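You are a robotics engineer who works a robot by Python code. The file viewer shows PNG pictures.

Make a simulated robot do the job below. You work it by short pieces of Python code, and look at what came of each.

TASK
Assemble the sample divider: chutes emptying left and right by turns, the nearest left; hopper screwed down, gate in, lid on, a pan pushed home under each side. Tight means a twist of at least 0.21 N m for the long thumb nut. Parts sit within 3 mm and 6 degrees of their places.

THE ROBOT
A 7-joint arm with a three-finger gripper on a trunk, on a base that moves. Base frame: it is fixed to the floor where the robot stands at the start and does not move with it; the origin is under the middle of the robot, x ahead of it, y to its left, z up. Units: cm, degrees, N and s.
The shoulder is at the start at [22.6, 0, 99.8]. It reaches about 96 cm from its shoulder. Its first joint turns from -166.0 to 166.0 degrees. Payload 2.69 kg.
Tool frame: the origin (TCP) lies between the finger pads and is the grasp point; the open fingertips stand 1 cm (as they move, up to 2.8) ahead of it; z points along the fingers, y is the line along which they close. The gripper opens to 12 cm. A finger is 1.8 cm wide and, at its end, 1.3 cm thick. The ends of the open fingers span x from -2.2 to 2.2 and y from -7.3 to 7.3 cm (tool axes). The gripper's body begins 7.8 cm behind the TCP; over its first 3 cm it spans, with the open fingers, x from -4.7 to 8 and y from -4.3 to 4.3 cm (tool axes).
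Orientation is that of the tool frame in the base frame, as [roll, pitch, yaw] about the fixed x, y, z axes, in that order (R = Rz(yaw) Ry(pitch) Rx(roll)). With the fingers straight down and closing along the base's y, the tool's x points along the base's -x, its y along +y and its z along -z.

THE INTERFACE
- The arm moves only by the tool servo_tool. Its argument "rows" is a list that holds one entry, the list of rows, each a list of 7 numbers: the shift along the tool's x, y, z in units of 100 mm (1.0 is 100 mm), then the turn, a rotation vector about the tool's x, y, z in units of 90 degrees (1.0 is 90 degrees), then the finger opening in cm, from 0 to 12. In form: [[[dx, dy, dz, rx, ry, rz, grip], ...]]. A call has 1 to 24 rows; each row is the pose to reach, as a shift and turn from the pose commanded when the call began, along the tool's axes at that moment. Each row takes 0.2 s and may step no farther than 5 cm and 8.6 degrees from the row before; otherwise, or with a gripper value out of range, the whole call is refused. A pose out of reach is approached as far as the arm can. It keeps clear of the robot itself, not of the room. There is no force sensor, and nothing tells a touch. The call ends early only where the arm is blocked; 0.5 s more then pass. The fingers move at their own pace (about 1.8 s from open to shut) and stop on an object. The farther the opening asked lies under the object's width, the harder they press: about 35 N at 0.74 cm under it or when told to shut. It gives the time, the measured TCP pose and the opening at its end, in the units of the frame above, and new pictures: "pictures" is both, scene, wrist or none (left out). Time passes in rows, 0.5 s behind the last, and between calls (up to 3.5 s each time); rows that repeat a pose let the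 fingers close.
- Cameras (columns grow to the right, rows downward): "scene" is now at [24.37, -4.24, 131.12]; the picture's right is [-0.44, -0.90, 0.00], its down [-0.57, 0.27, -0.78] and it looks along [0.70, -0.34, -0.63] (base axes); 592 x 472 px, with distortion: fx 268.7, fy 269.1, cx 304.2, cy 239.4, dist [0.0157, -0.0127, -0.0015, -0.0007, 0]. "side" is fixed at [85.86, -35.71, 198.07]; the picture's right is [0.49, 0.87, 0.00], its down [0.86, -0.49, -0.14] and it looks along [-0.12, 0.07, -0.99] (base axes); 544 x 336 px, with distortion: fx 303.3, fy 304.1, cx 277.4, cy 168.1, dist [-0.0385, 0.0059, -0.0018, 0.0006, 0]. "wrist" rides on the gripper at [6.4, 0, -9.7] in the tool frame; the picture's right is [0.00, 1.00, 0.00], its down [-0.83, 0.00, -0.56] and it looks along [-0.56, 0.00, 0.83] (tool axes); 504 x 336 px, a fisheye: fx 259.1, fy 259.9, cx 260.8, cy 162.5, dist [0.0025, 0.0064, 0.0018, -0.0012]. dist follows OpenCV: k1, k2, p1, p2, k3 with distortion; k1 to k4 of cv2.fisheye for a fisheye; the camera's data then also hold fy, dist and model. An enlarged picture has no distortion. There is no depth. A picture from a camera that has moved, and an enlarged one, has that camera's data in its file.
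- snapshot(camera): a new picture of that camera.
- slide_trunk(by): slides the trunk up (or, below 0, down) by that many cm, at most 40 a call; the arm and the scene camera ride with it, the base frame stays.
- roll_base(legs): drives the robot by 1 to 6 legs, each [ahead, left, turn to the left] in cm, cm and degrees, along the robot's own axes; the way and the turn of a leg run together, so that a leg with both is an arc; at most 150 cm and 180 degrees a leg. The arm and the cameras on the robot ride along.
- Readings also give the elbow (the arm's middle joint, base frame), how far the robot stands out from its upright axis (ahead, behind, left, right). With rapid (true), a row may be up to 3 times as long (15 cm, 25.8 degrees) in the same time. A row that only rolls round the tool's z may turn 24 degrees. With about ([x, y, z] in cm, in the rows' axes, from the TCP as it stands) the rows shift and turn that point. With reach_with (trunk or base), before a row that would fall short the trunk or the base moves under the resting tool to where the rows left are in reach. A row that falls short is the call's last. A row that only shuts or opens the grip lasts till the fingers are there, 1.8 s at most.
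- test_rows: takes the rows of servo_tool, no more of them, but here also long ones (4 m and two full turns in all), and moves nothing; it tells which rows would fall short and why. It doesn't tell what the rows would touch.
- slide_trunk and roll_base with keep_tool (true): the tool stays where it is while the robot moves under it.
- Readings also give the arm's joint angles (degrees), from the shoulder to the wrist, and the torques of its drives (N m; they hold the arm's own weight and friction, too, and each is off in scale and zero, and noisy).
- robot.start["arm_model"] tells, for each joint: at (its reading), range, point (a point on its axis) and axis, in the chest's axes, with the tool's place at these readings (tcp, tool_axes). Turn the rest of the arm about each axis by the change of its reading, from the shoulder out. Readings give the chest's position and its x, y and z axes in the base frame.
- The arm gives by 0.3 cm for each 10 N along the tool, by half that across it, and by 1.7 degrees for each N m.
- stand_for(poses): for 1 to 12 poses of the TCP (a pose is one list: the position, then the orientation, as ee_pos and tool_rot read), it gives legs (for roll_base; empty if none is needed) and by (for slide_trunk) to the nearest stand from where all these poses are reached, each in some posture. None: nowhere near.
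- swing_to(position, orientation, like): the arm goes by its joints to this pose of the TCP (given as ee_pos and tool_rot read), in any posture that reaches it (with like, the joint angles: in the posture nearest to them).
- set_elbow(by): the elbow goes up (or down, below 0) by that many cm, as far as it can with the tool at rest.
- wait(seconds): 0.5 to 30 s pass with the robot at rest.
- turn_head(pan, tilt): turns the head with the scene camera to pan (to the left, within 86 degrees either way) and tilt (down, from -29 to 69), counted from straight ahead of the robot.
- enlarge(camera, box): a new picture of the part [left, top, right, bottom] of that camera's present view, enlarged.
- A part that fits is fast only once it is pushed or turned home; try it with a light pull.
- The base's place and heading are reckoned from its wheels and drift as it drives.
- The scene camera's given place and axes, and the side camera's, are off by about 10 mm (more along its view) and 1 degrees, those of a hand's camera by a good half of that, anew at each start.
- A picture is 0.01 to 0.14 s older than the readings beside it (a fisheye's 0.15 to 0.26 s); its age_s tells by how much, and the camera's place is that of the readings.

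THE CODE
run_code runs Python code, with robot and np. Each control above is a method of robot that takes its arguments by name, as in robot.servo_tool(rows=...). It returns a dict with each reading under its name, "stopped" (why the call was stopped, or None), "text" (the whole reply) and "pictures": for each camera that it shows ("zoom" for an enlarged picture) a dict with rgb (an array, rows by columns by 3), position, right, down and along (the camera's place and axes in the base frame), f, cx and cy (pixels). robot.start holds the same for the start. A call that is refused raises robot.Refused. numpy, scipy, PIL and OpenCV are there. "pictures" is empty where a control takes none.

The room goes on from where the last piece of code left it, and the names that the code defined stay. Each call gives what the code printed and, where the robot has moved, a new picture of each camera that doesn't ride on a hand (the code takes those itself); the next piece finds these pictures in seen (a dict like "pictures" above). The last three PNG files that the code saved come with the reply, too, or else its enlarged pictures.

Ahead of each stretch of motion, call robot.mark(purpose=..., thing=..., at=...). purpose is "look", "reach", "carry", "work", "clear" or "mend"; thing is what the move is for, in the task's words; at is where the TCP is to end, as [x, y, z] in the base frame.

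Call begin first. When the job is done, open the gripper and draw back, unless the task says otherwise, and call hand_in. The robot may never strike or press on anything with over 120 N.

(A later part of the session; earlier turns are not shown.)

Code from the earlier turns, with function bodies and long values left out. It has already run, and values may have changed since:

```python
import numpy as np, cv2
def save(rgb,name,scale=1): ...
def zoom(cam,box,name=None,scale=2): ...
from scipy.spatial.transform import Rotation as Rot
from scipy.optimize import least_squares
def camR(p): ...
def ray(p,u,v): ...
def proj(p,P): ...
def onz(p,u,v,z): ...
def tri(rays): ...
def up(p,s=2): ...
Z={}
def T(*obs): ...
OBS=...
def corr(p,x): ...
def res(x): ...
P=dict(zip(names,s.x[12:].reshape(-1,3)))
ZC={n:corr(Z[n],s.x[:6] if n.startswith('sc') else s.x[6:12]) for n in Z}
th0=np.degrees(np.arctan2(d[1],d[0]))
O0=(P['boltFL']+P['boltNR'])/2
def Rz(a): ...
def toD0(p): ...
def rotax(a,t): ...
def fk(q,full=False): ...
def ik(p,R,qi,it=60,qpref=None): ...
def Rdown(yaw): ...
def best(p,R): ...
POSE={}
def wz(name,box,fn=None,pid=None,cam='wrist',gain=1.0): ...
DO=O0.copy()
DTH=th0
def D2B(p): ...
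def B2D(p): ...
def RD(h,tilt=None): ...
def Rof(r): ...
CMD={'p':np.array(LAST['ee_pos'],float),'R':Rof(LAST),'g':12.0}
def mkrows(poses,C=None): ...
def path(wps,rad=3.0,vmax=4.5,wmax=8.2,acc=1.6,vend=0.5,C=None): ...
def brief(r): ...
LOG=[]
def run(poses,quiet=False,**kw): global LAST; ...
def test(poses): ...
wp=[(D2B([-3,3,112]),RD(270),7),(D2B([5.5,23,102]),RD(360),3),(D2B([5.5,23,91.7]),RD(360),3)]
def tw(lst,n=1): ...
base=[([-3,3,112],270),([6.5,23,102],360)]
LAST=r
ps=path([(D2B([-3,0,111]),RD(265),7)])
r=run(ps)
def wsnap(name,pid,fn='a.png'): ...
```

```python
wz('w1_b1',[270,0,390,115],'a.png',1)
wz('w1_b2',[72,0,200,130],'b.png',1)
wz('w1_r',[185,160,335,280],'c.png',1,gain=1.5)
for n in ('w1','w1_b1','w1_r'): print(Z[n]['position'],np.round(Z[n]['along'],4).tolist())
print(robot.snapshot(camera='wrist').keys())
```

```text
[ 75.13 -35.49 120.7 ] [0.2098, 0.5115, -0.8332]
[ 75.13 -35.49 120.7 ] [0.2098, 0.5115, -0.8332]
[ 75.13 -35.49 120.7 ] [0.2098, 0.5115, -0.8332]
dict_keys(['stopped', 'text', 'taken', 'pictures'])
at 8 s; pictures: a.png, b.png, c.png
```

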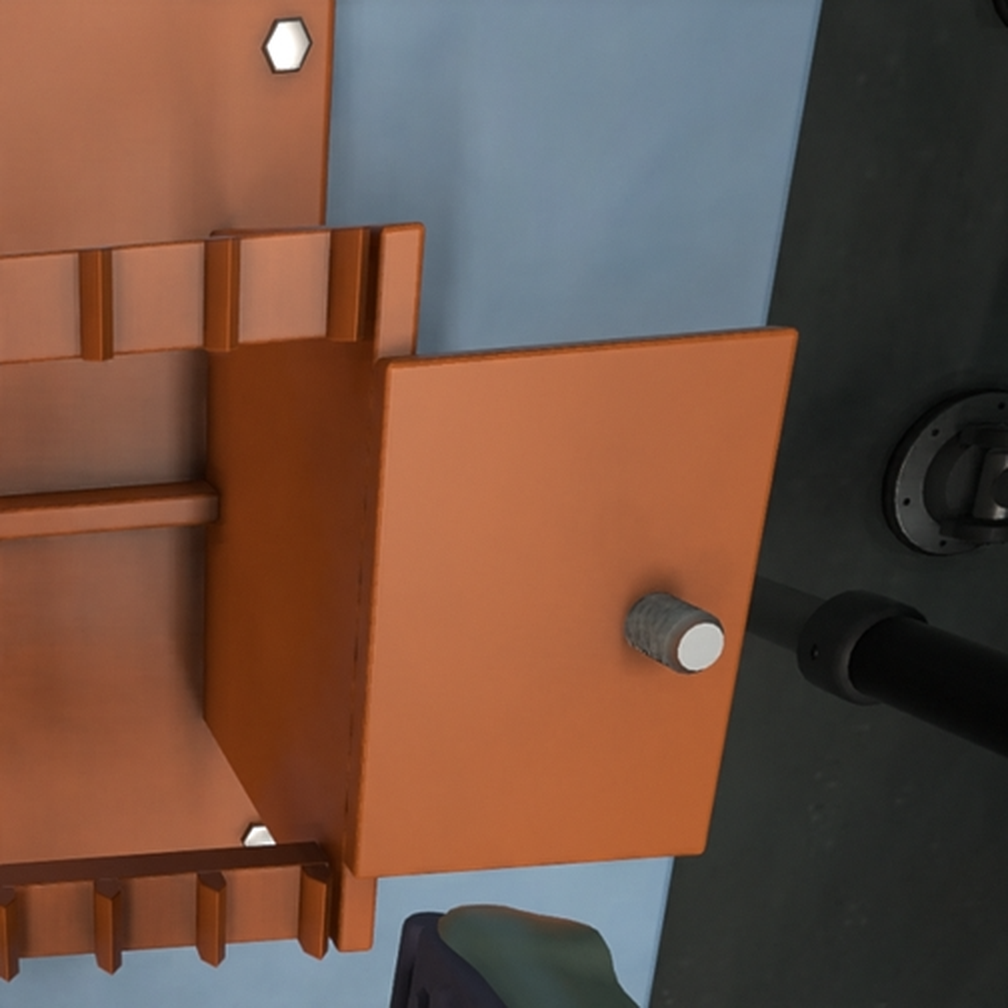

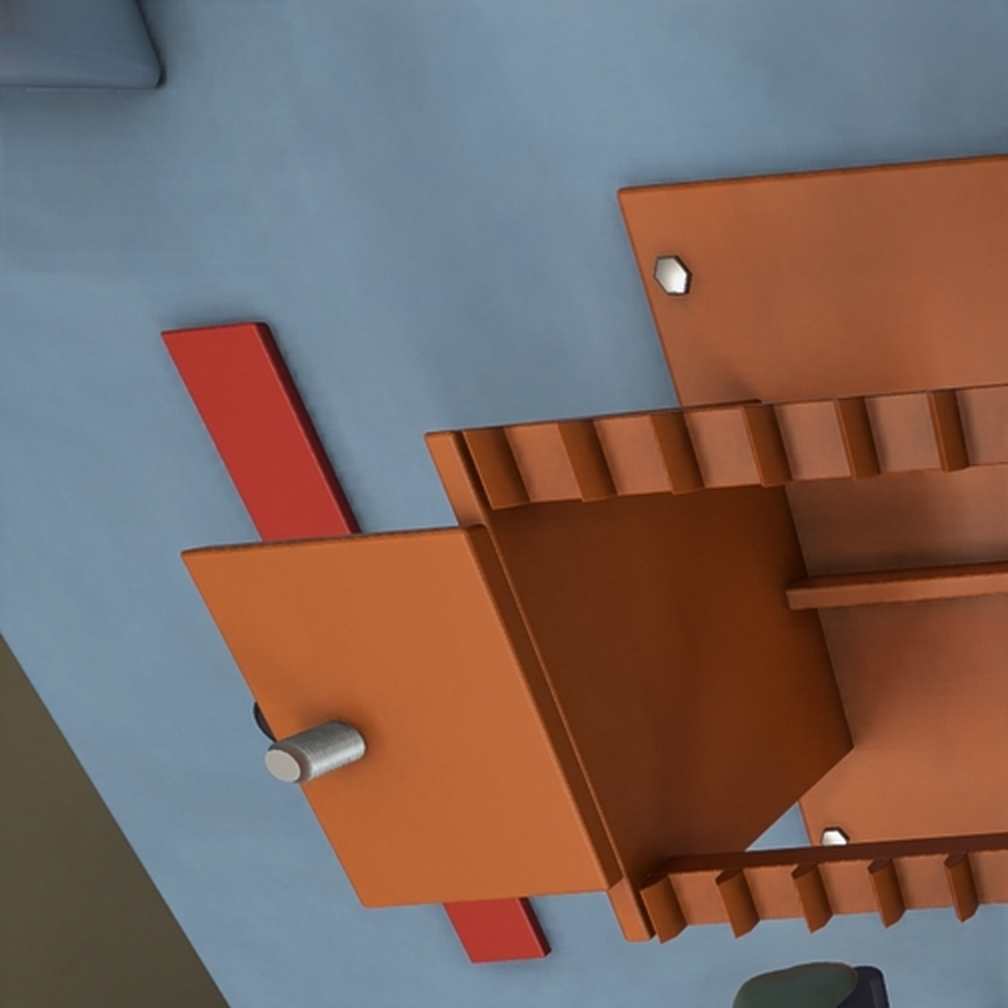

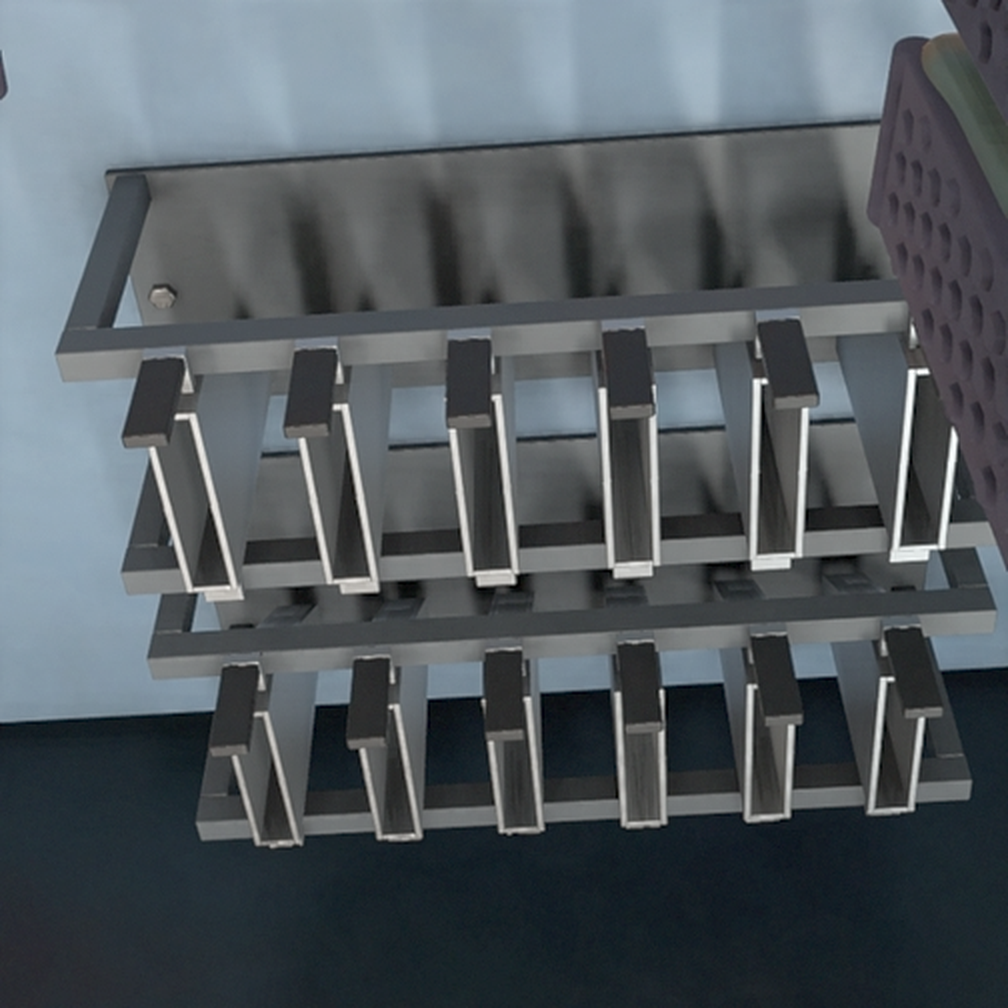

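```python
wz('w1_t',[125,0,330,130],'a.png',1)
ps=path([(D2B([3,16,107]),RD(330),4.5),(D2B([6.5,23,101]),RD(360),3)],rad=6); print(len(ps)); test(ps)
r=run(ps)
wsnap('w2',2,'b.png')
```

```text
14
every row is in reach
t 11.9 D [  6.41  23.07 100.96] err [-0.09  0.07 -0.04] rot err [-0.1   0.2   0.22] w 2.94 stopped None
   q [-86.0, 112.3, 76.7, 100.2, 65.3, 98.4, -18.5] tq [0.62, 15.17, -9.52, -3.24, -0.02, -0.12, 0.01] elb [-28.  31. 118.] trunk [-61.2, 0.1]
at 12 s; pictures: scene, side, a.png, b.png
```

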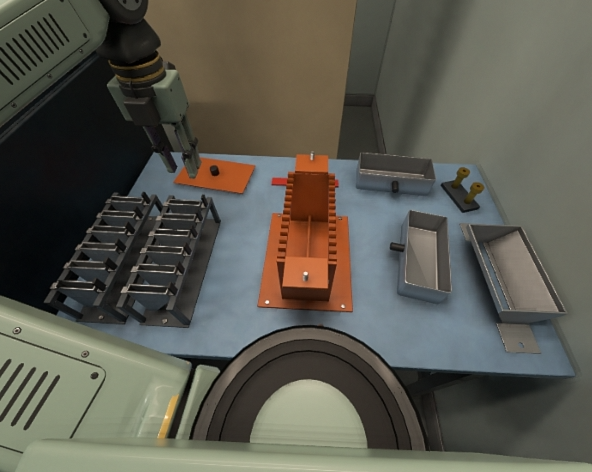

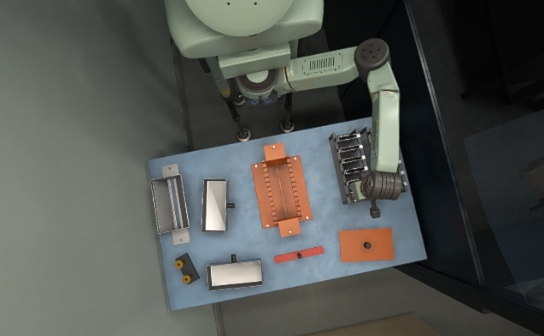

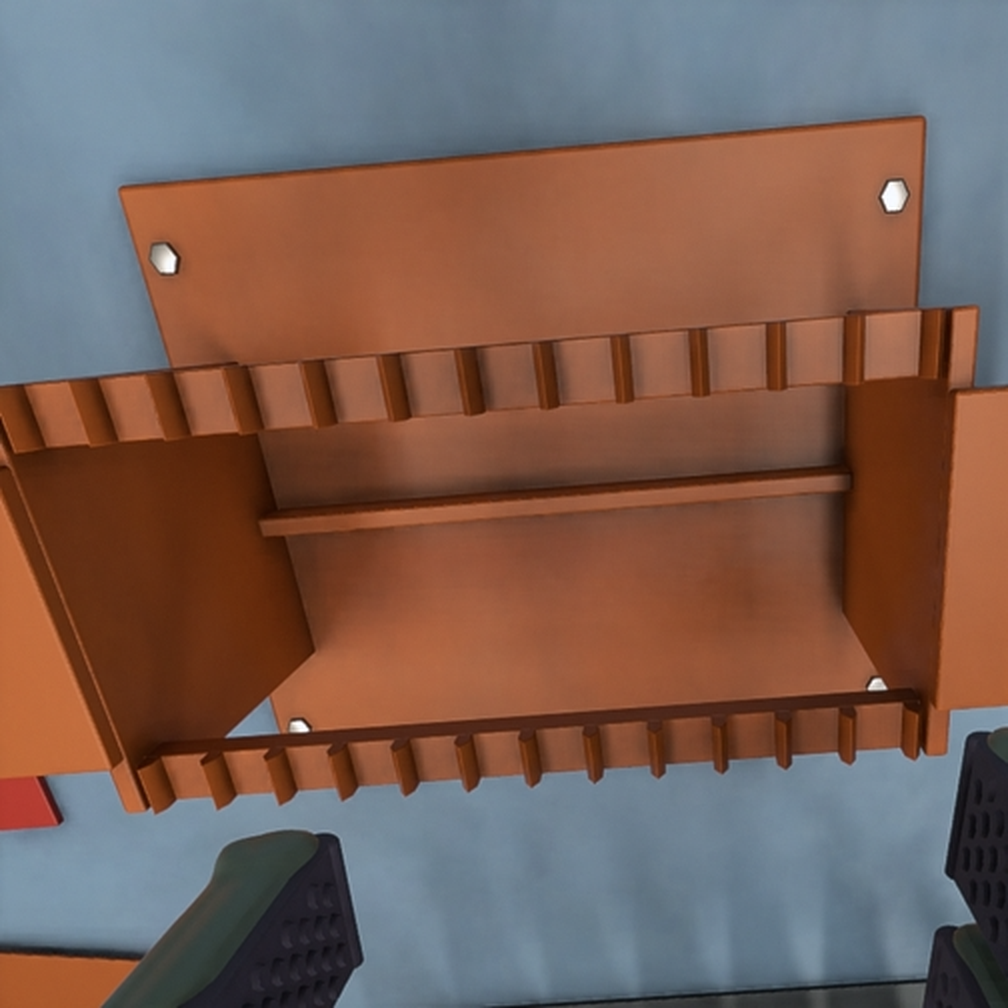

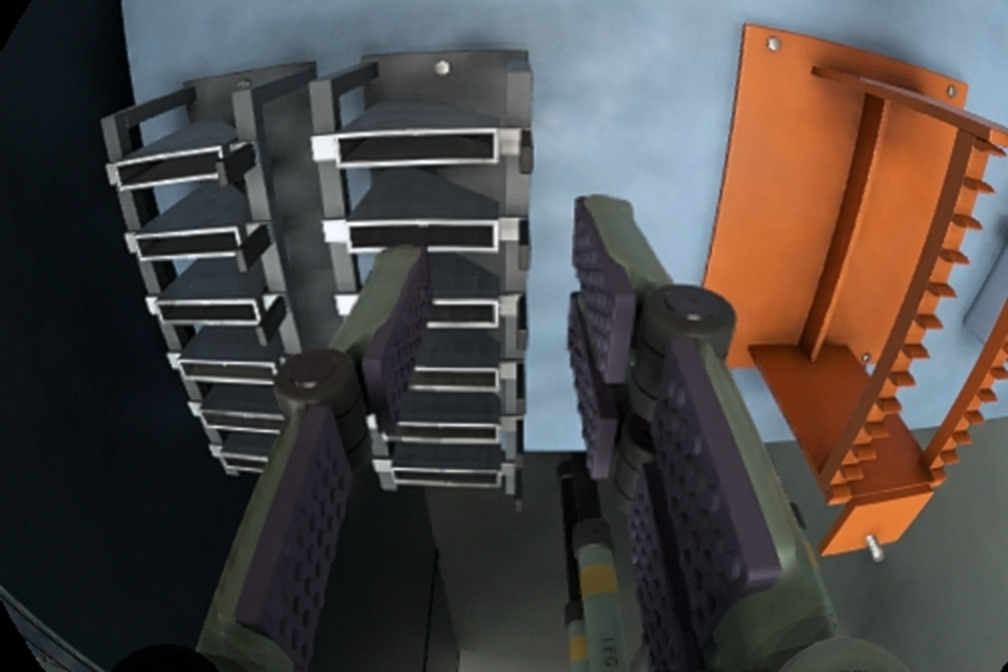

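```python
wz('w2_a',[150,18,275,135],'a.png',2,gain=1.4)
wz('w2_b',[45,22,165,150],'b.png',2,gain=1.4)
wz('w2_c',[362,165,485,290],'c.png',2)
```

```text
at 12 s; pictures: a.png, b.png, c.png
```

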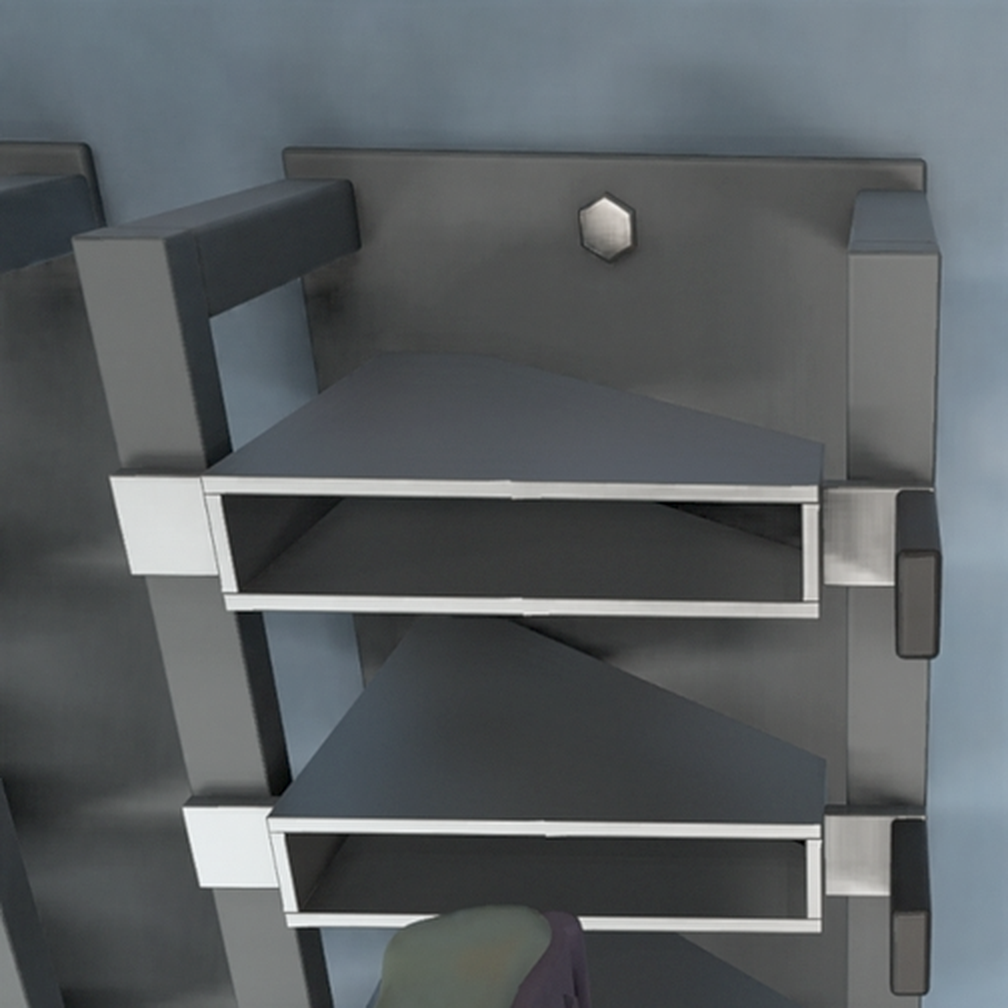

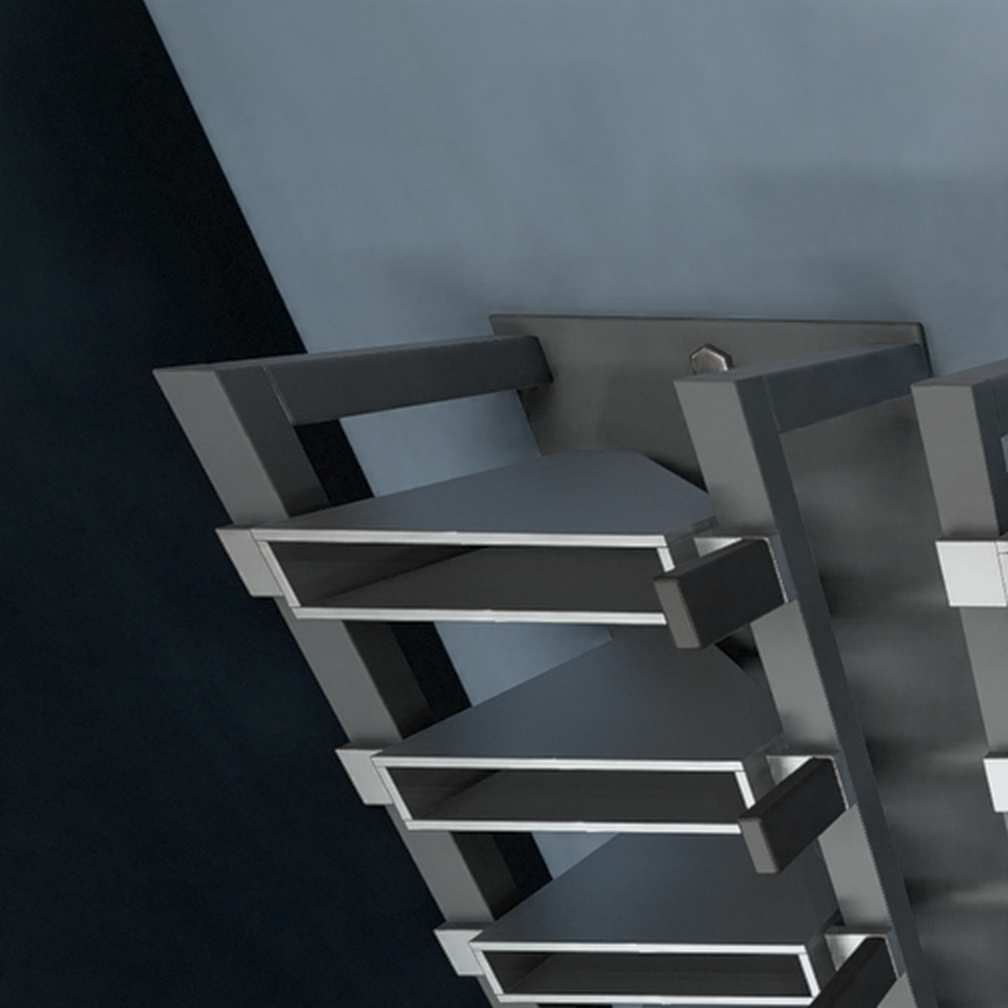

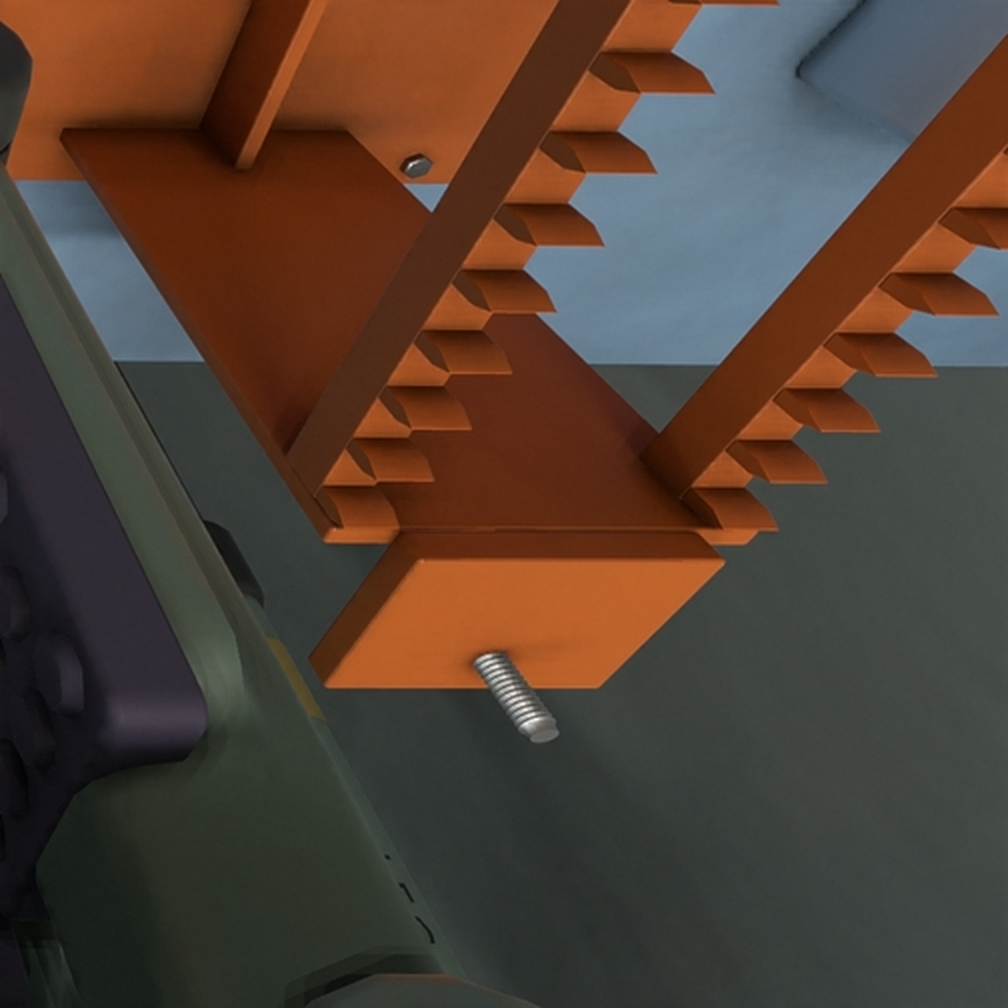

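```python
wz('w2_d',[365,8,490,75],'a.png',2)
wz('w2_f',[170,90,340,250],'b.png',2,gain=1.5)
wz('s2_f',[135,125,235,235],'c.png',2,cam='scene',gain=1.4)
```

```text
at 12 s; pictures: a.png, b.png, c.png
```

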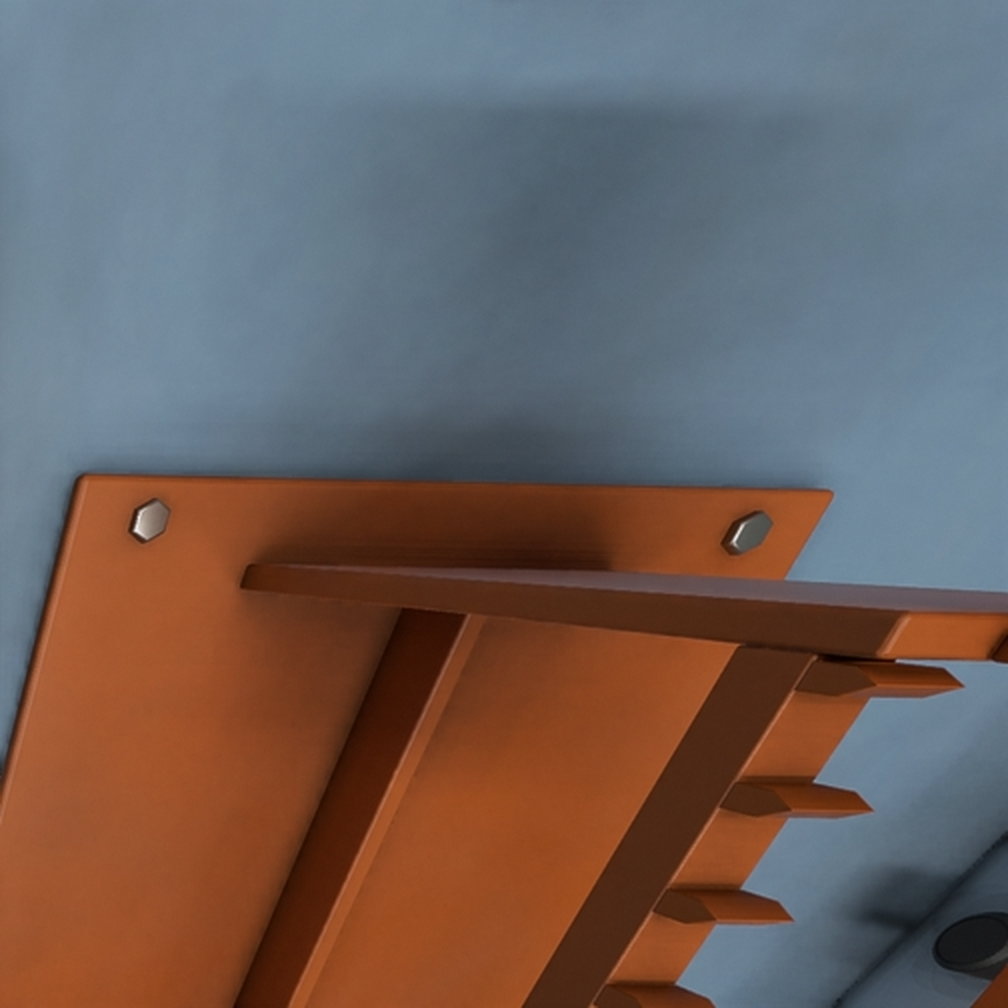

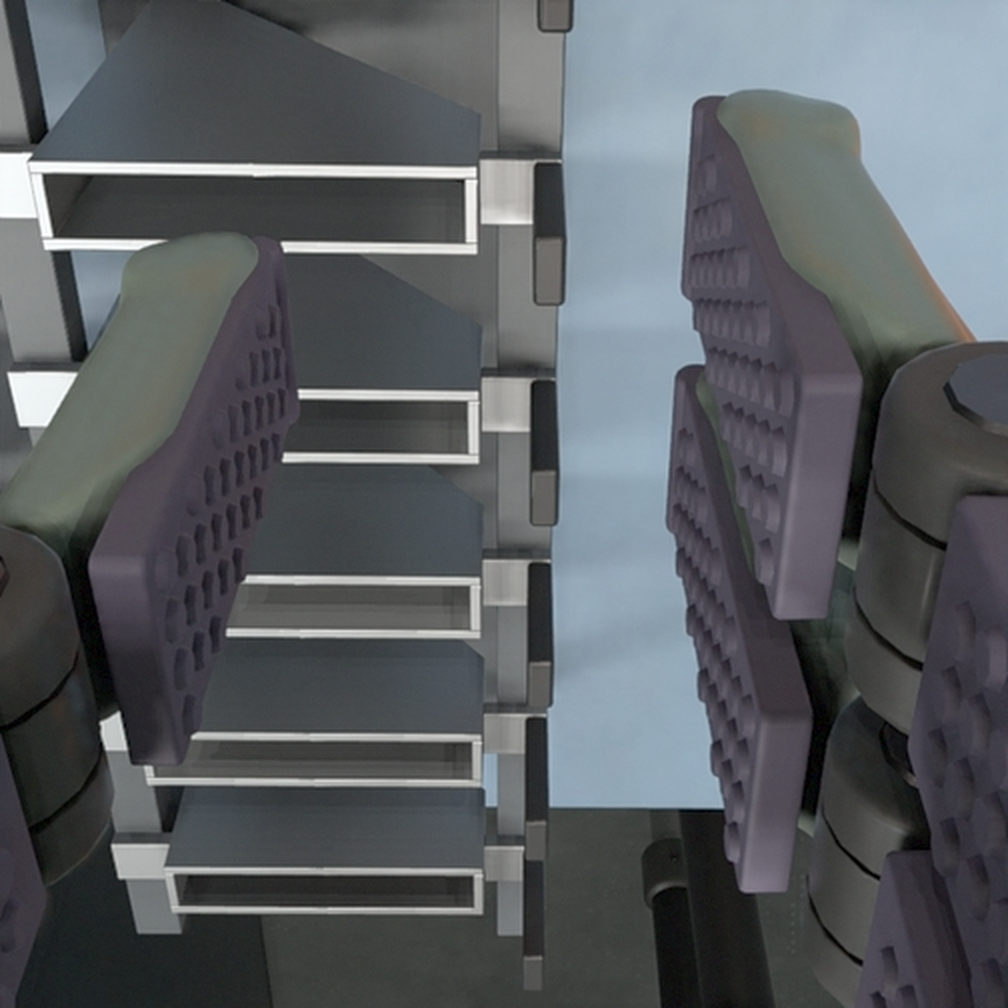

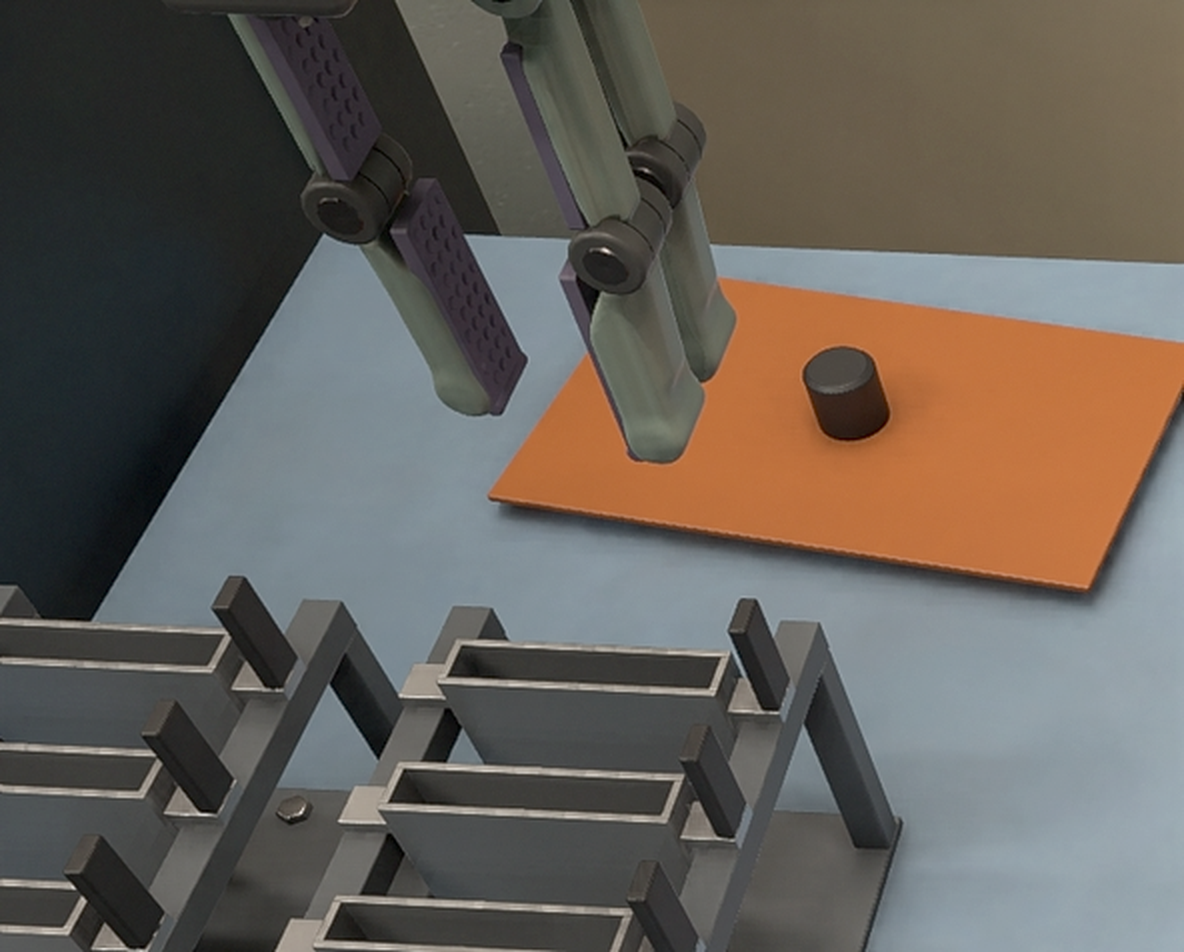

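```python
def add(im,**kw):
    for k,(u,v) in kw.items():
        OBS.setdefault(k,[]); OBS[k]=[o for o in OBS[k] if o[0]!=im]+[(im,u,v)]
OBS.pop('A1earNR',None)
add('w0_b1',studN=(759,445),boltNR=(129,356),shNR=(538,335),shNL=(931,341),shNL2=(829,633),shNR2=(477,626),wallNR=(386,585),wallNL=(890,594))
add('w0_b2',boltFR=(114,252),boltFL=(584,257),studF=(486,751),shFR2=(360,587),shFL2=(632,589),shFR=(333,726),shFL=(586,728),gNR=(94,503),gFR=(91,554),lidNR=(701,642))
add('w0_h',hophole=(476,368),earNR=(364,320),earNL=(562,322),hopNR=(216,539),hopNL=(607,542))
add('w0_n',nut1=(181,512),nut2=(265,614),hopFL=(268,245))
add('s1_b',studN=(544,691),studF=(582,33),boltFL=(397,398),boltFR=(736,413),boltNR=(754,894),shNL=(412,765),shNR=(671,776),shNR2=(671,611),shNL2=(430,600),shFL=(493,51),shFR=(668,57),shFL2=(484,136),shFR2=(669,143),gFL=(359,198),gNL=(354,233),lidFR=(267,132))
add('s1_n',nut1=(830,437),nut2=(611,212))
add('w1_b1',studN=(700,647),boltNR=(288,45),shNR=(798,333),shNL=(706,853),shNL2=(357,876),shNR2=(387,366),wallNR=(423,225),wallNL=(372,950))
add('w1_b2',studF=(281,766),boltFR=(671,275),shFR=(181,552),shFL=(363,908),shFL2=(607,890),shFR2=(469,530),gFR=(161,333),gNR=(257,324),gFL=(473,961),gNL=(545,958))
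add('w1_r',A6tab=(144,440),A5tab=(306,431),A4tab=(468,421),A3tab=(631,412),A2tab=(796,401),B6tab=(228,750),B5tab=(366,743),B4tab=(504,735),B3tab=(644,728),B2tab=(783,720),B1tab=(923,712),Abolt=(162,297))
add('w1_t',boltFR=(163,258),boltNR=(894,196))
add('w2_a',Abolt=(607,228),A6tab=(919,604),A5tab=(910,952),A6FL=(202,477),A6FR=(819,486),A6NR=(819,617),A6NL=(227,609))
add('w2_b',B6tab=(677,613),B5tab=(757,845))
add('w2_c',studN=(543,735),boltNR=(417,166),shNL=(326,687),shNR=(598,688),shNL2=(418,559),shNR2=(724,561))
add('w2_d',boltFL=(149,521),boltFR=(749,534))
add('w2_f',A5tab=(550,270),A4tab=(545,497),A3tab=(541,684),A2tab=(536,840),A1tab=(533,973),thumbN=(299,415),thumbF=(277,242))
add('s2_f',A6tab=(742,615),A5tab=(696,743),A4tab=(642,880),B6tab=(229,593),B5tab=(160,718),B4tab=(83,857),A6NL=(438,679),A6NR=(718,689),A6FR=(731,652),A6FL=(455,640),thumbN=(500,414),thumbF=(527,360),lidNL=(488,494),lidNR=(1088,586),lidknob=(839,370))
add('sd_b2',studF=(579,537),boltFR=(295,462),shFR=(463,605),shFL=(710,556),shFR2=(426,411),shFL2=(673,364))
add('sd_r2',Abolt=(300,543),A6NR=(241,454),A6NL=(472,408),A6FL=(482,455),A6FR=(252,502))
add('sd_nut',nut2=(213,399))
add('sd_lid',gNR=(69,397),gNL=(443,317),gFL=(455,372),gFR=(80,452),lidNR=(569,199),lidFR=(589,445))
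def corrc(p,x):   # correction in the camera's own frame
    q=dict(p); Rc=camR(p); q['position']=np.array(p['position'])+Rc@x[:3]
    Rn=Rc@Rot.from_rotvec(np.radians(x[3:6])).as_matrix()
    q['right'],q['down'],q['along']=Rn.T; return q
CAL={}
def cam(n,X=None):
    X=X or CAL; c,pid=POSE[n]; p=corrc(Z[n],X[c])
    if (c,pid) in X: p=corrc(p,X[(c,pid)])
    return p
from scipy.sparse import lil_matrix
def BA(sp=0.03,sr=0.06,show=2.5):
    global P
    names=[n for n in OBS if len({POSE[o[0]] for o in OBS[n]})>1]
    used=sorted({o[0] for n in names for o in OBS[n]})
    keys=['scene0','side','scene','wrist']+sorted({POSE[n] for n in used if POSE[n][1] is not None})
    sig={'scene0':[1.5]*6,'side':[1.5]*6,'scene':[.8]*6,'wrist':[.35]*3+[.4]*3}
    SG=np.concatenate([sig.get(k,[sp]*3+[sr]*3) for k in keys]); nk=len(SG)
    P0=np.array([tri([ray(Z[im],u,v) for im,u,v in OBS[n]])[0] for n in names])
    byim={im:[(i,u,v) for i,n in enumerate(names) for m,u,v in OBS[n] if m==im] for im in used}
    def res(x):
        X={k:x[6*i:6*i+6] for i,k in enumerate(keys)}; PP=x[nk:].reshape(-1,3); r=[x[:nk]/SG]
        for im in used:
            a=np.array(byim[im]); r.append(((proj(cam(im,X),PP[a[:,0].astype(int)])-a[:,1:])/1.3).ravel())
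        return np.concatenate(r)
    s=least_squares(res,np.r_[np.zeros(nk),P0.ravel()],loss='soft_l1',x_scale='jac')
    CAL.clear(); CAL.update({k:s.x[6*i:6*i+6] for i,k in enumerate(keys)})
    P=dict(zip(names,s.x[nk:].reshape(-1,3)))
    sd=np.sqrt(np.diag(np.linalg.inv(s.jac.T@s.jac)))
    for i,k in enumerate(keys): print(k,CAL[k],'+-',sd[6*i:6*i+6])
    rr=res(s.x)[nk:].reshape(-1,2)*1.3; print('rms',np.sqrt((rr**2).mean())); j=0
    for im in used:
        for i,u,v in byim[im]:
            if np.abs(rr[j]).max()>show: print('  ',im,names[i],rr[j])
            j+=1
BA()
d=(P['studF']-P['studN'])+(P['boltFL']-P['boltNL'])+(P['boltFR']-P['boltNR']); DTH=float(np.degrees(np.arctan2(d[1],d[0])))
DO=(P['studF']+P['studN'])/2; DO[2]=0; print(DO,DTH)
for n in P: print(n,B2D(P[n]),end='; ')
```

```text
scene0 [-0.1  -0.12 -0.82  0.64  0.95  0.35] +- [0.15 0.34 0.3  0.09 0.13 0.12]
side [-0.12 -0.48 -1.54 -0.52 -0.16  0.37] +- [0.17 0.19 0.47 0.09 0.08 0.16]
scene [-0.13  0.03 -1.02  0.6   0.8   0.14] +- [0.09 0.25 0.35 0.1  0.11 0.15]
wrist [0.44 0.03 0.33 0.41 0.3  0.07] +- [0.06 0.23 0.35 0.05 0.11 0.14]
('scene', 0) [ 0.    0.    0.01 -0.02 -0.02  0.01] +- [0.03 0.03 0.03 0.05 0.05 0.06]
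('scene', 2) [-0.   -0.   -0.01  0.03  0.03 -0.01] +- [0.03 0.03 0.03 0.06 0.05 0.06]
('wrist', 0) [ 0.01  0.   -0.   -0.02  0.04  0.04] +- [0.03 0.03 0.03 0.06 0.06 0.06]
('wrist', 1) [-0.01 -0.   -0.01  0.04  0.01 -0.05] +- [0.03 0.03 0.03 0.06 0.05 0.05]
('wrist', 2) [ 0.   -0.    0.02 -0.   -0.05  0.  ] +- [0.03 0.03 0.03 0.06 0.07 0.05]
rms 12.382893048734383
   s2_f A6FL [2.8  0.22]
   s2_f A6NR [-3.45  0.45]
   s2_f thumbN [-2.72 -0.01]
   s2_f thumbF [-5.16  0.04]
   sc_body wallNL [1.47 8.52]
   sc_body wallNR [0.93 6.79]
   sd_r1 A1FL [ 2.7  -0.56]
   sd_r1 B1FL [ 3.48 -0.93]
   w0_b1 shNL2 [-2.62 -1.81]
   w0_b1 shNR2 [-5.23  0.74]
   w0_b2 lidNR [ 134.89 -216.12]
   w0_h hopNL [-4.25  0.38]
[ 80.84 -31.65   0.  ] -18.793645292382067
studN [-14.52   0.    97.36]; boltNL [-12.     8.01  79.35]; boltNR [-11.98  -8.01  79.26]; boltFL [12.01  8.01 79.33]; plNL [-12.89   9.93  79.  ]; plNR [-12.92  -9.92  78.98]; shNL [-15.89   3.46  95.55]; shNR [-15.87  -3.46  95.56]; shNL2 [-10.56   3.47  95.54]; shNR2 [-10.54  -3.44  95.54]; wallNL [-11.06   4.94  94.84]; wallNR [-11.05  -4.97  94.78]; hophole [-17.83 -42.52  78.81]; hopNL [-13.62 -36.49  85.25]; hopNR [-13.5  -48.53  85.22]; hopFR [  7.   -48.45  85.11]; hopFL [  6.98 -36.36  85.31]; earNL [-19.22 -39.24  78.72]; earNR [-19.19 -45.77  78.74]; nut1 [ 19.46 -42.49  85.43]; lidknob [26.78 28.4  81.54]; lidNL [22.36 39.52 79.4 ]; lidFL [34.35 37.83 79.37]; A1NL [-15.24  31.56  88.71]; A1NR [-15.25  24.35  88.76]; A1FR [-13.76  24.39  88.67]; A1FL [-13.75  31.62  88.67]; A1earNL [-15.08  32.99  87.86]; A1earFL [-13.99  32.98  87.93]; A1tab [-14.51  23.24  90.84]; B1NL [-15.27  44.58  88.69]; B1NR [-15.26  37.4   88.76]; B1FR [-13.74  37.43  88.68]; B1FL [-13.74  44.63  88.69]; B1tab [-14.47  36.3   90.8 ]; ArailL [-17.61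  32.97  87.46]; ArailL2 [-17.61  31.9   87.47]; ArailR [-17.6   23.01  87.44]; ArailR2 [-17.62  24.04  87.49]; BrailL [-17.61  45.97  87.46]; BrailR [-17.59  36.02  87.41]; boltFR [12.01 -8.   79.35]; studF [14.52 -0.   97.42]; shFR2 [10.5  -3.45 95.54]; shFL2 [10.59  3.48 95.51]; shFR [15.83 -3.44 95.62]; shFL [15.85  3.47 95.63]; gNR [24.11 -7.73 78.95]; gFR [26.84 -7.7  79.01]; lidNR [19.39 18.98 79.48]; nut2 [ 25.2  -40.64  85.41]; gFL [26.62 11.63 78.94]; gNL [23.85 11.61 79.02]; lidFR [31.32 17.36 79.36]; A6tab [ 6.51 23.23 90.88]; A5tab [ 2.3  23.23 90.85]; A4tab [-1.89 23.22 90.87]; A3tab [-6.07 23.21 90.89]; A2tab [-10.3   23.23  90.84]; B6tab [ 6.51 36.25 90.84]; B5tab [ 2.31 36.26 90.84]; B4tab [-1.89 36.33 90.73]; Abolt [ 9.02 27.99 79.1 ]; A6FL [ 7.24 31.57 88.7 ]; A6FR [ 7.26 24.39 88.73]; A6NR [ 5.8  24.38 88.88]; A6NL [ 5.77 31.53 88.82]; thumbN [ 4.62 25.76 98.78]; thumbF [ 6.42 25.81 98.77];
at 12 s; pictures: none, as the robot has not moved
```

```python
OBS['lidNR']=[o for o in OBS['lidNR'] if o[0]!='w0_b2']; add('w0_b2',lidFR=(701,642))
BA(show=4)
p0=robot.start['pictures']['wrist']; R0=Rof(robot.start)
MR=R0.T@camR(p0); MP=R0.T@(p0['position']-np.array(robot.start['ee_pos'])); print(MP,MR)
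def toolof(p):  # tool pose from the given camera pose of a wrist picture
    R=camR(p)@MR.T; return np.array(p['position'])-R@MP,R
pt,Rt=toolof(Z['w2_f']); print(B2D(pt),Z['w2_f']['f'],Z['w2_f']['cx'],Z['w2_f']['cy'])
for n in ('thumbN','thumbF'): print(n,(P[n]-pt)@Rt)
c=cam('w2_f'); print('cam in tool',(c['position']-pt)@Rt)
for nm,(u,v),x in [('t+',(277,242),.9),('t-',(299,415),-.9),('f2.2',(695,102),2.2),('f.4',(683,292),.4),('f-.4',(677,372),-.4),('f-2.2',(667,525),-2.2)]:
    o,d=ray(c,u,v); o=(o-pt)@Rt; d=d@Rt; print(nm,o+d*(x-o[0])/d[0],o+d*(2.4-o[2])/d[2])
```

```text
scene0 [-0.09 -0.13 -0.86  0.62  0.94  0.37] +- [0.15 0.34 0.3  0.09 0.13 0.12]
side [-0.15 -0.43 -1.59 -0.5  -0.15  0.37] +- [0.17 0.19 0.47 0.09 0.08 0.16]
scene [-0.12  0.02 -1.03  0.57  0.79  0.15] +- [0.09 0.24 0.35 0.09 0.11 0.15]
wrist [0.44 0.01 0.32 0.39 0.3  0.08] +- [0.06 0.23 0.34 0.05 0.11 0.14]
('scene', 0) [ 0.    0.01  0.   -0.02 -0.02  0.01] +- [0.03 0.03 0.03 0.05 0.05 0.06]
('scene', 2) [-0.   -0.01 -0.    0.02  0.02 -0.01] +- [0.03 0.03 0.03 0.05 0.05 0.06]
('wrist', 0) [ 0.01  0.    0.   -0.02  0.03  0.06] +- [0.03 0.03 0.03 0.06 0.06 0.06]
('wrist', 1) [-0.01  0.   -0.02  0.04  0.02 -0.05] +- [0.03 0.03 0.03 0.06 0.05 0.05]
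('wrist', 2) [ 0.   -0.    0.02 -0.01 -0.04 -0.  ] +- [0.03 0.03 0.03 0.06 0.07 0.05]
rms 0.9821770643913439
   s2_f thumbF [-5.15  0.04]
   sc_body wallNL [1.57 8.35]
   sc_body wallNR [0.94 6.66]
   w0_b1 shNR2 [-5.33  0.76]
   w0_h hopNL [-4.47  0.43]
[ 6.54  0.03 -9.6 ] [[ 0.01 -0.83 -0.56]
 [ 1.    0.01  0.  ]
 [ 0.   -0.56  0.83]]
[  5.51  24.03 101.03] 1423.0 541.1 456.7
thumbN [-0.87 -1.76  2.25]
thumbF [ 0.93 -1.8   2.27]
cam in tool [ 6.34  0.47 -9.32]
t+ [ 0.9  -1.81  2.33] [ 0.87 -1.83  2.4 ]
t- [-0.9  -1.77  2.3 ] [-0.96 -1.79  2.4 ]
f2.2 [2.2  1.84 2.36] [2.18 1.84 2.4 ]
f.4 [0.4  1.85 2.38] [0.39 1.85 2.4 ]
f-.4 [-0.4   1.83  2.3 ] [-0.46  1.85  2.4 ]
f-2.2 [-2.2   1.84  2.31] [-2.26  1.85  2.4 ]
at 12 s; pictures: none, as the robot has not moved
```

```python
def TD(*obs):
    p,e=tri([ray(cam(n),u,v) for n,u,v in obs]); return B2D(p),np.round(e,2)
def plane(n,u,v,ax,val):
    o,d=ray(cam(n),u,v); o=B2D(o); d=d@Rz(DTH); return o+d*(val-o[ax])/d[ax]
L1=[(155,813),(219,809),(281,805),(344,800),(407,795),(470,791),(533,786),(597,782),(660,777),(723,773),(787,768),(851,763),(915,759)][::-1]
print('t12',TD(('w1_t',*L1[12]),('w2_d',875,681)),'t11',TD(('w1_t',*L1[11]),('w2_d',779,803)),'t10',TD(('w1_t',*L1[10]),('w2_d',706,912)))
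print('t1',TD(('w1_t',*L1[1]),('w2_c',372,480)),'t4',TD(('w1_t',*L1[4]),('w2_c',483,310)),'t7',TD(('w1_t',*L1[7]),('w2_c',629,92)))
print([np.round(plane('w1_t',u,v,1,5.0),2).tolist() for u,v in L1])
print('inner peaks',[np.round(plane('w2_c',u,v,2,95.1),2).tolist() for u,v in [(433,481),(470,429),(511,373),(555,311),(604,245),(657,172),(714,93)]])
print('right outer peaks',[np.round(plane('w2_c',u,v,1,-5),2).tolist() for u,v in [(778,530),(827,482),(879,431),(937,376),(999,314)]])
print('tooth base',plane('w2_d',737,783,1,5),plane('w2_d',720,806,1,5),'rail bottom',plane('w2_d',738,646,1,5),'rail top',plane('w2_d',815,655,1,5))
print('right rail edges',[np.round(plane('w1_b1',u,v,2,94.3),2).tolist() for u,v in [(112,248),(205,243),(113,355),(205,350),(240,240),(330,232)]])
print('rib',TD(('w1_t',850,480),('w2_c',245,168)),'plate top/wall foot',plane('w2_c',62,132,0,-10.5),plane('w2_c',348,131,0,-10.5))
print('chute',plane('w2_a',375,353,0,7.25),plane('w2_a',490,356,0,7.25),plane('w2_a',824,443,0,7.25))
print('chute sc',[np.round(plane('sc_c2',u,v,0,-15.25),2).tolist() for u,v in [(428,716),(521,709),(775,378),(268,331),(750,286)]])
print('ear',plane('w2_a',110,476,2,87.9),plane('w2_a',132,573,2,87.9),plane('w2_a',934,489,2,87.9),'tab',[np.round(plane('w2_a',u,v,2,90.87),2).tolist() for u,v in [(897,550),(941,551),(939,658),(897,657)]])
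print('rack rail',[np.round(plane('w2_a',u,v,2,87.5),2).tolist() for u,v in [(73,238),(162,239),(848,251),(940,253)]])
def intool(n,u,v,ax,val):
    pt,Rt=toolof(Z[n]); o,d=ray(corrc(Z[n],CAL['wrist']),u,v); o=(o-pt)@Rt; d=d@Rt; return o+d*(val-o[ax])/d[ax]
print('pad top',intool('w2_f',803,374,0,2.2),intool('w2_f',777,615,0,.4),intool('w2_f',143,563,0,.9))
print('open tips',intool('w0_b1',725,678,0,2.2),intool('w0_b1',655,918,0,.4),'at 7',intool('w1_b1',408,914,0,2.2))
```

```text
t12 (array([10.23,  4.95, 94.95]), array([0.01, 0.01])) t11 (array([ 8.54,  5.01, 94.83]), array([0.02, 0.02])) t10 (array([ 6.85,  5.01, 94.83]), array([0.02, 0.02]))
t1 (array([-8.56,  4.97, 94.9 ]), array([0.04, 0.04])) t4 (array([-3.47,  4.99, 94.86]), array([0.02, 0.02])) t7 (array([ 1.64,  5.  , 94.87]), array([0.03, 0.03]))
[[-10.24, 5.0, 94.78], [-8.55, 5.0, 94.75], [-6.84, 5.0, 94.78], [-5.13, 5.0, 94.82], [-3.45, 5.0, 94.79], [-1.76, 5.0, 94.83], [-0.03, 5.0, 94.79], [1.67, 5.0, 94.83], [3.39, 5.0, 94.8], [5.09, 5.0, 94.84], [6.8, 5.0, 94.88], [8.51, 5.0, 94.86], [10.28, 5.0, 94.82]]
inner peaks [[-8.37, 3.88, 95.1], [-6.67, 3.89, 95.1], [-4.98, 3.87, 95.1], [-3.26, 3.89, 95.1], [-1.59, 3.86, 95.1], [0.1, 3.85, 95.1], [1.77, 3.85, 95.1]]
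right outer peaks [[-10.21, -5.0, 94.99], [-8.49, -5.0, 94.98], [-6.81, -5.0, 94.98], [-5.11, -5.0, 94.99], [-3.38, -5.0, 94.98]]
tooth base [ 8.69  5.   94.1 ] [ 8.33  5.   94.07] rail bottom [10.48  5.   92.9 ] rail top [10.47  5.   94.05]
right rail edges [[-7.03, -5.01, 94.3], [-8.27, -4.98, 94.3], [-7.02, -3.77, 94.3], [-8.29, -3.74, 94.3], [-8.74, -4.98, 94.3], [-9.93, -4.99, 94.3]]
rib (array([-10.37,  -0.08,  81.49]), array([0., 0.])) plate top/wall foot [-10.5   5.1  79.4] [-10.5   -4.97  79.17]
chute [ 7.25 31.77 79.55] [ 7.25 29.92 79.65] [ 7.25 24.4  86.07]
chute sc [[-15.25, 31.6, 79.69], [-15.25, 30.1, 79.63], [-15.25, 24.4, 86.74], [-15.25, 31.56, 88.72], [-15.25, 24.34, 88.75]]
ear [ 7.09 32.96 87.9 ] [ 5.95 32.95 87.9 ] [ 7.09 23.01 87.9 ] tab [[7.09, 23.48, 90.87], [7.09, 23.0, 90.87], [5.94, 22.99, 90.87], [5.94, 23.46, 90.87]]
rack rail [[9.59, 32.95, 87.5], [9.6, 31.94, 87.5], [9.6, 24.06, 87.5], [9.6, 23.0, 87.5]]
pad top [ 2.2   2.05 -2.2 ] [ 0.4   2.07 -2.21] [ 0.9  -1.94 -2.33]
open tips [2.2  6.2  0.68] [0.4  6.17 0.54] at 7 [2.2  3.84 2.15]
at 12 s; pictures: none, as the robot has not moved
```

```python
def now():
    w=robot.snapshot(camera='wrist')['pictures']['wrist']; p,R=toolof(w)
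    e=np.degrees(Rot.from_matrix(R@CMD['R'].T).as_rotvec())@Rz(DTH)
    print('settled',B2D(p),'err',B2D(p)-B2D(CMD['p']),'rot err',e); return p,R
now()
ZG=91.65
ps=path([(D2B([6.51,23.23,96]),RD(0),3),(D2B([6.51,23.23,ZG]),RD(0),3,1.5)],rad=2); print(len(ps))
r=run(ps); now()
wz('w3_a',[150,60,350,260],'a.png',3,gain=1.5)
wz('s3_f',[165,165,235,235],'b.png',3,cam='scene',gain=1.4)
```

```text
settled [  5.51  24.03 101.03] err [-0.32  0.17  0.03] rot err [-0.25 -0.    0.  ]
6
t 13.5 D [ 6.17 23.28 91.62] err [-0.34  0.05 -0.03] rot err [-0.    0.3   0.19] w 2.94 stopped None
   q [-85.4, 106.2, 84.7, 106.6, 72.9, 90.6, -21.4] tq [-0.91, 15.57, -9.77, -2.31, 0.06, -0.11, 0.09] elb [-28.  33. 114.] trunk [-61.2, 0.1]
settled [ 5.95 23.33 91.56] err [-0.56  0.1  -0.09] rot err [-0.11  0.07  0.13]
at 13 s; pictures: scene, side, a.png, b.png
```

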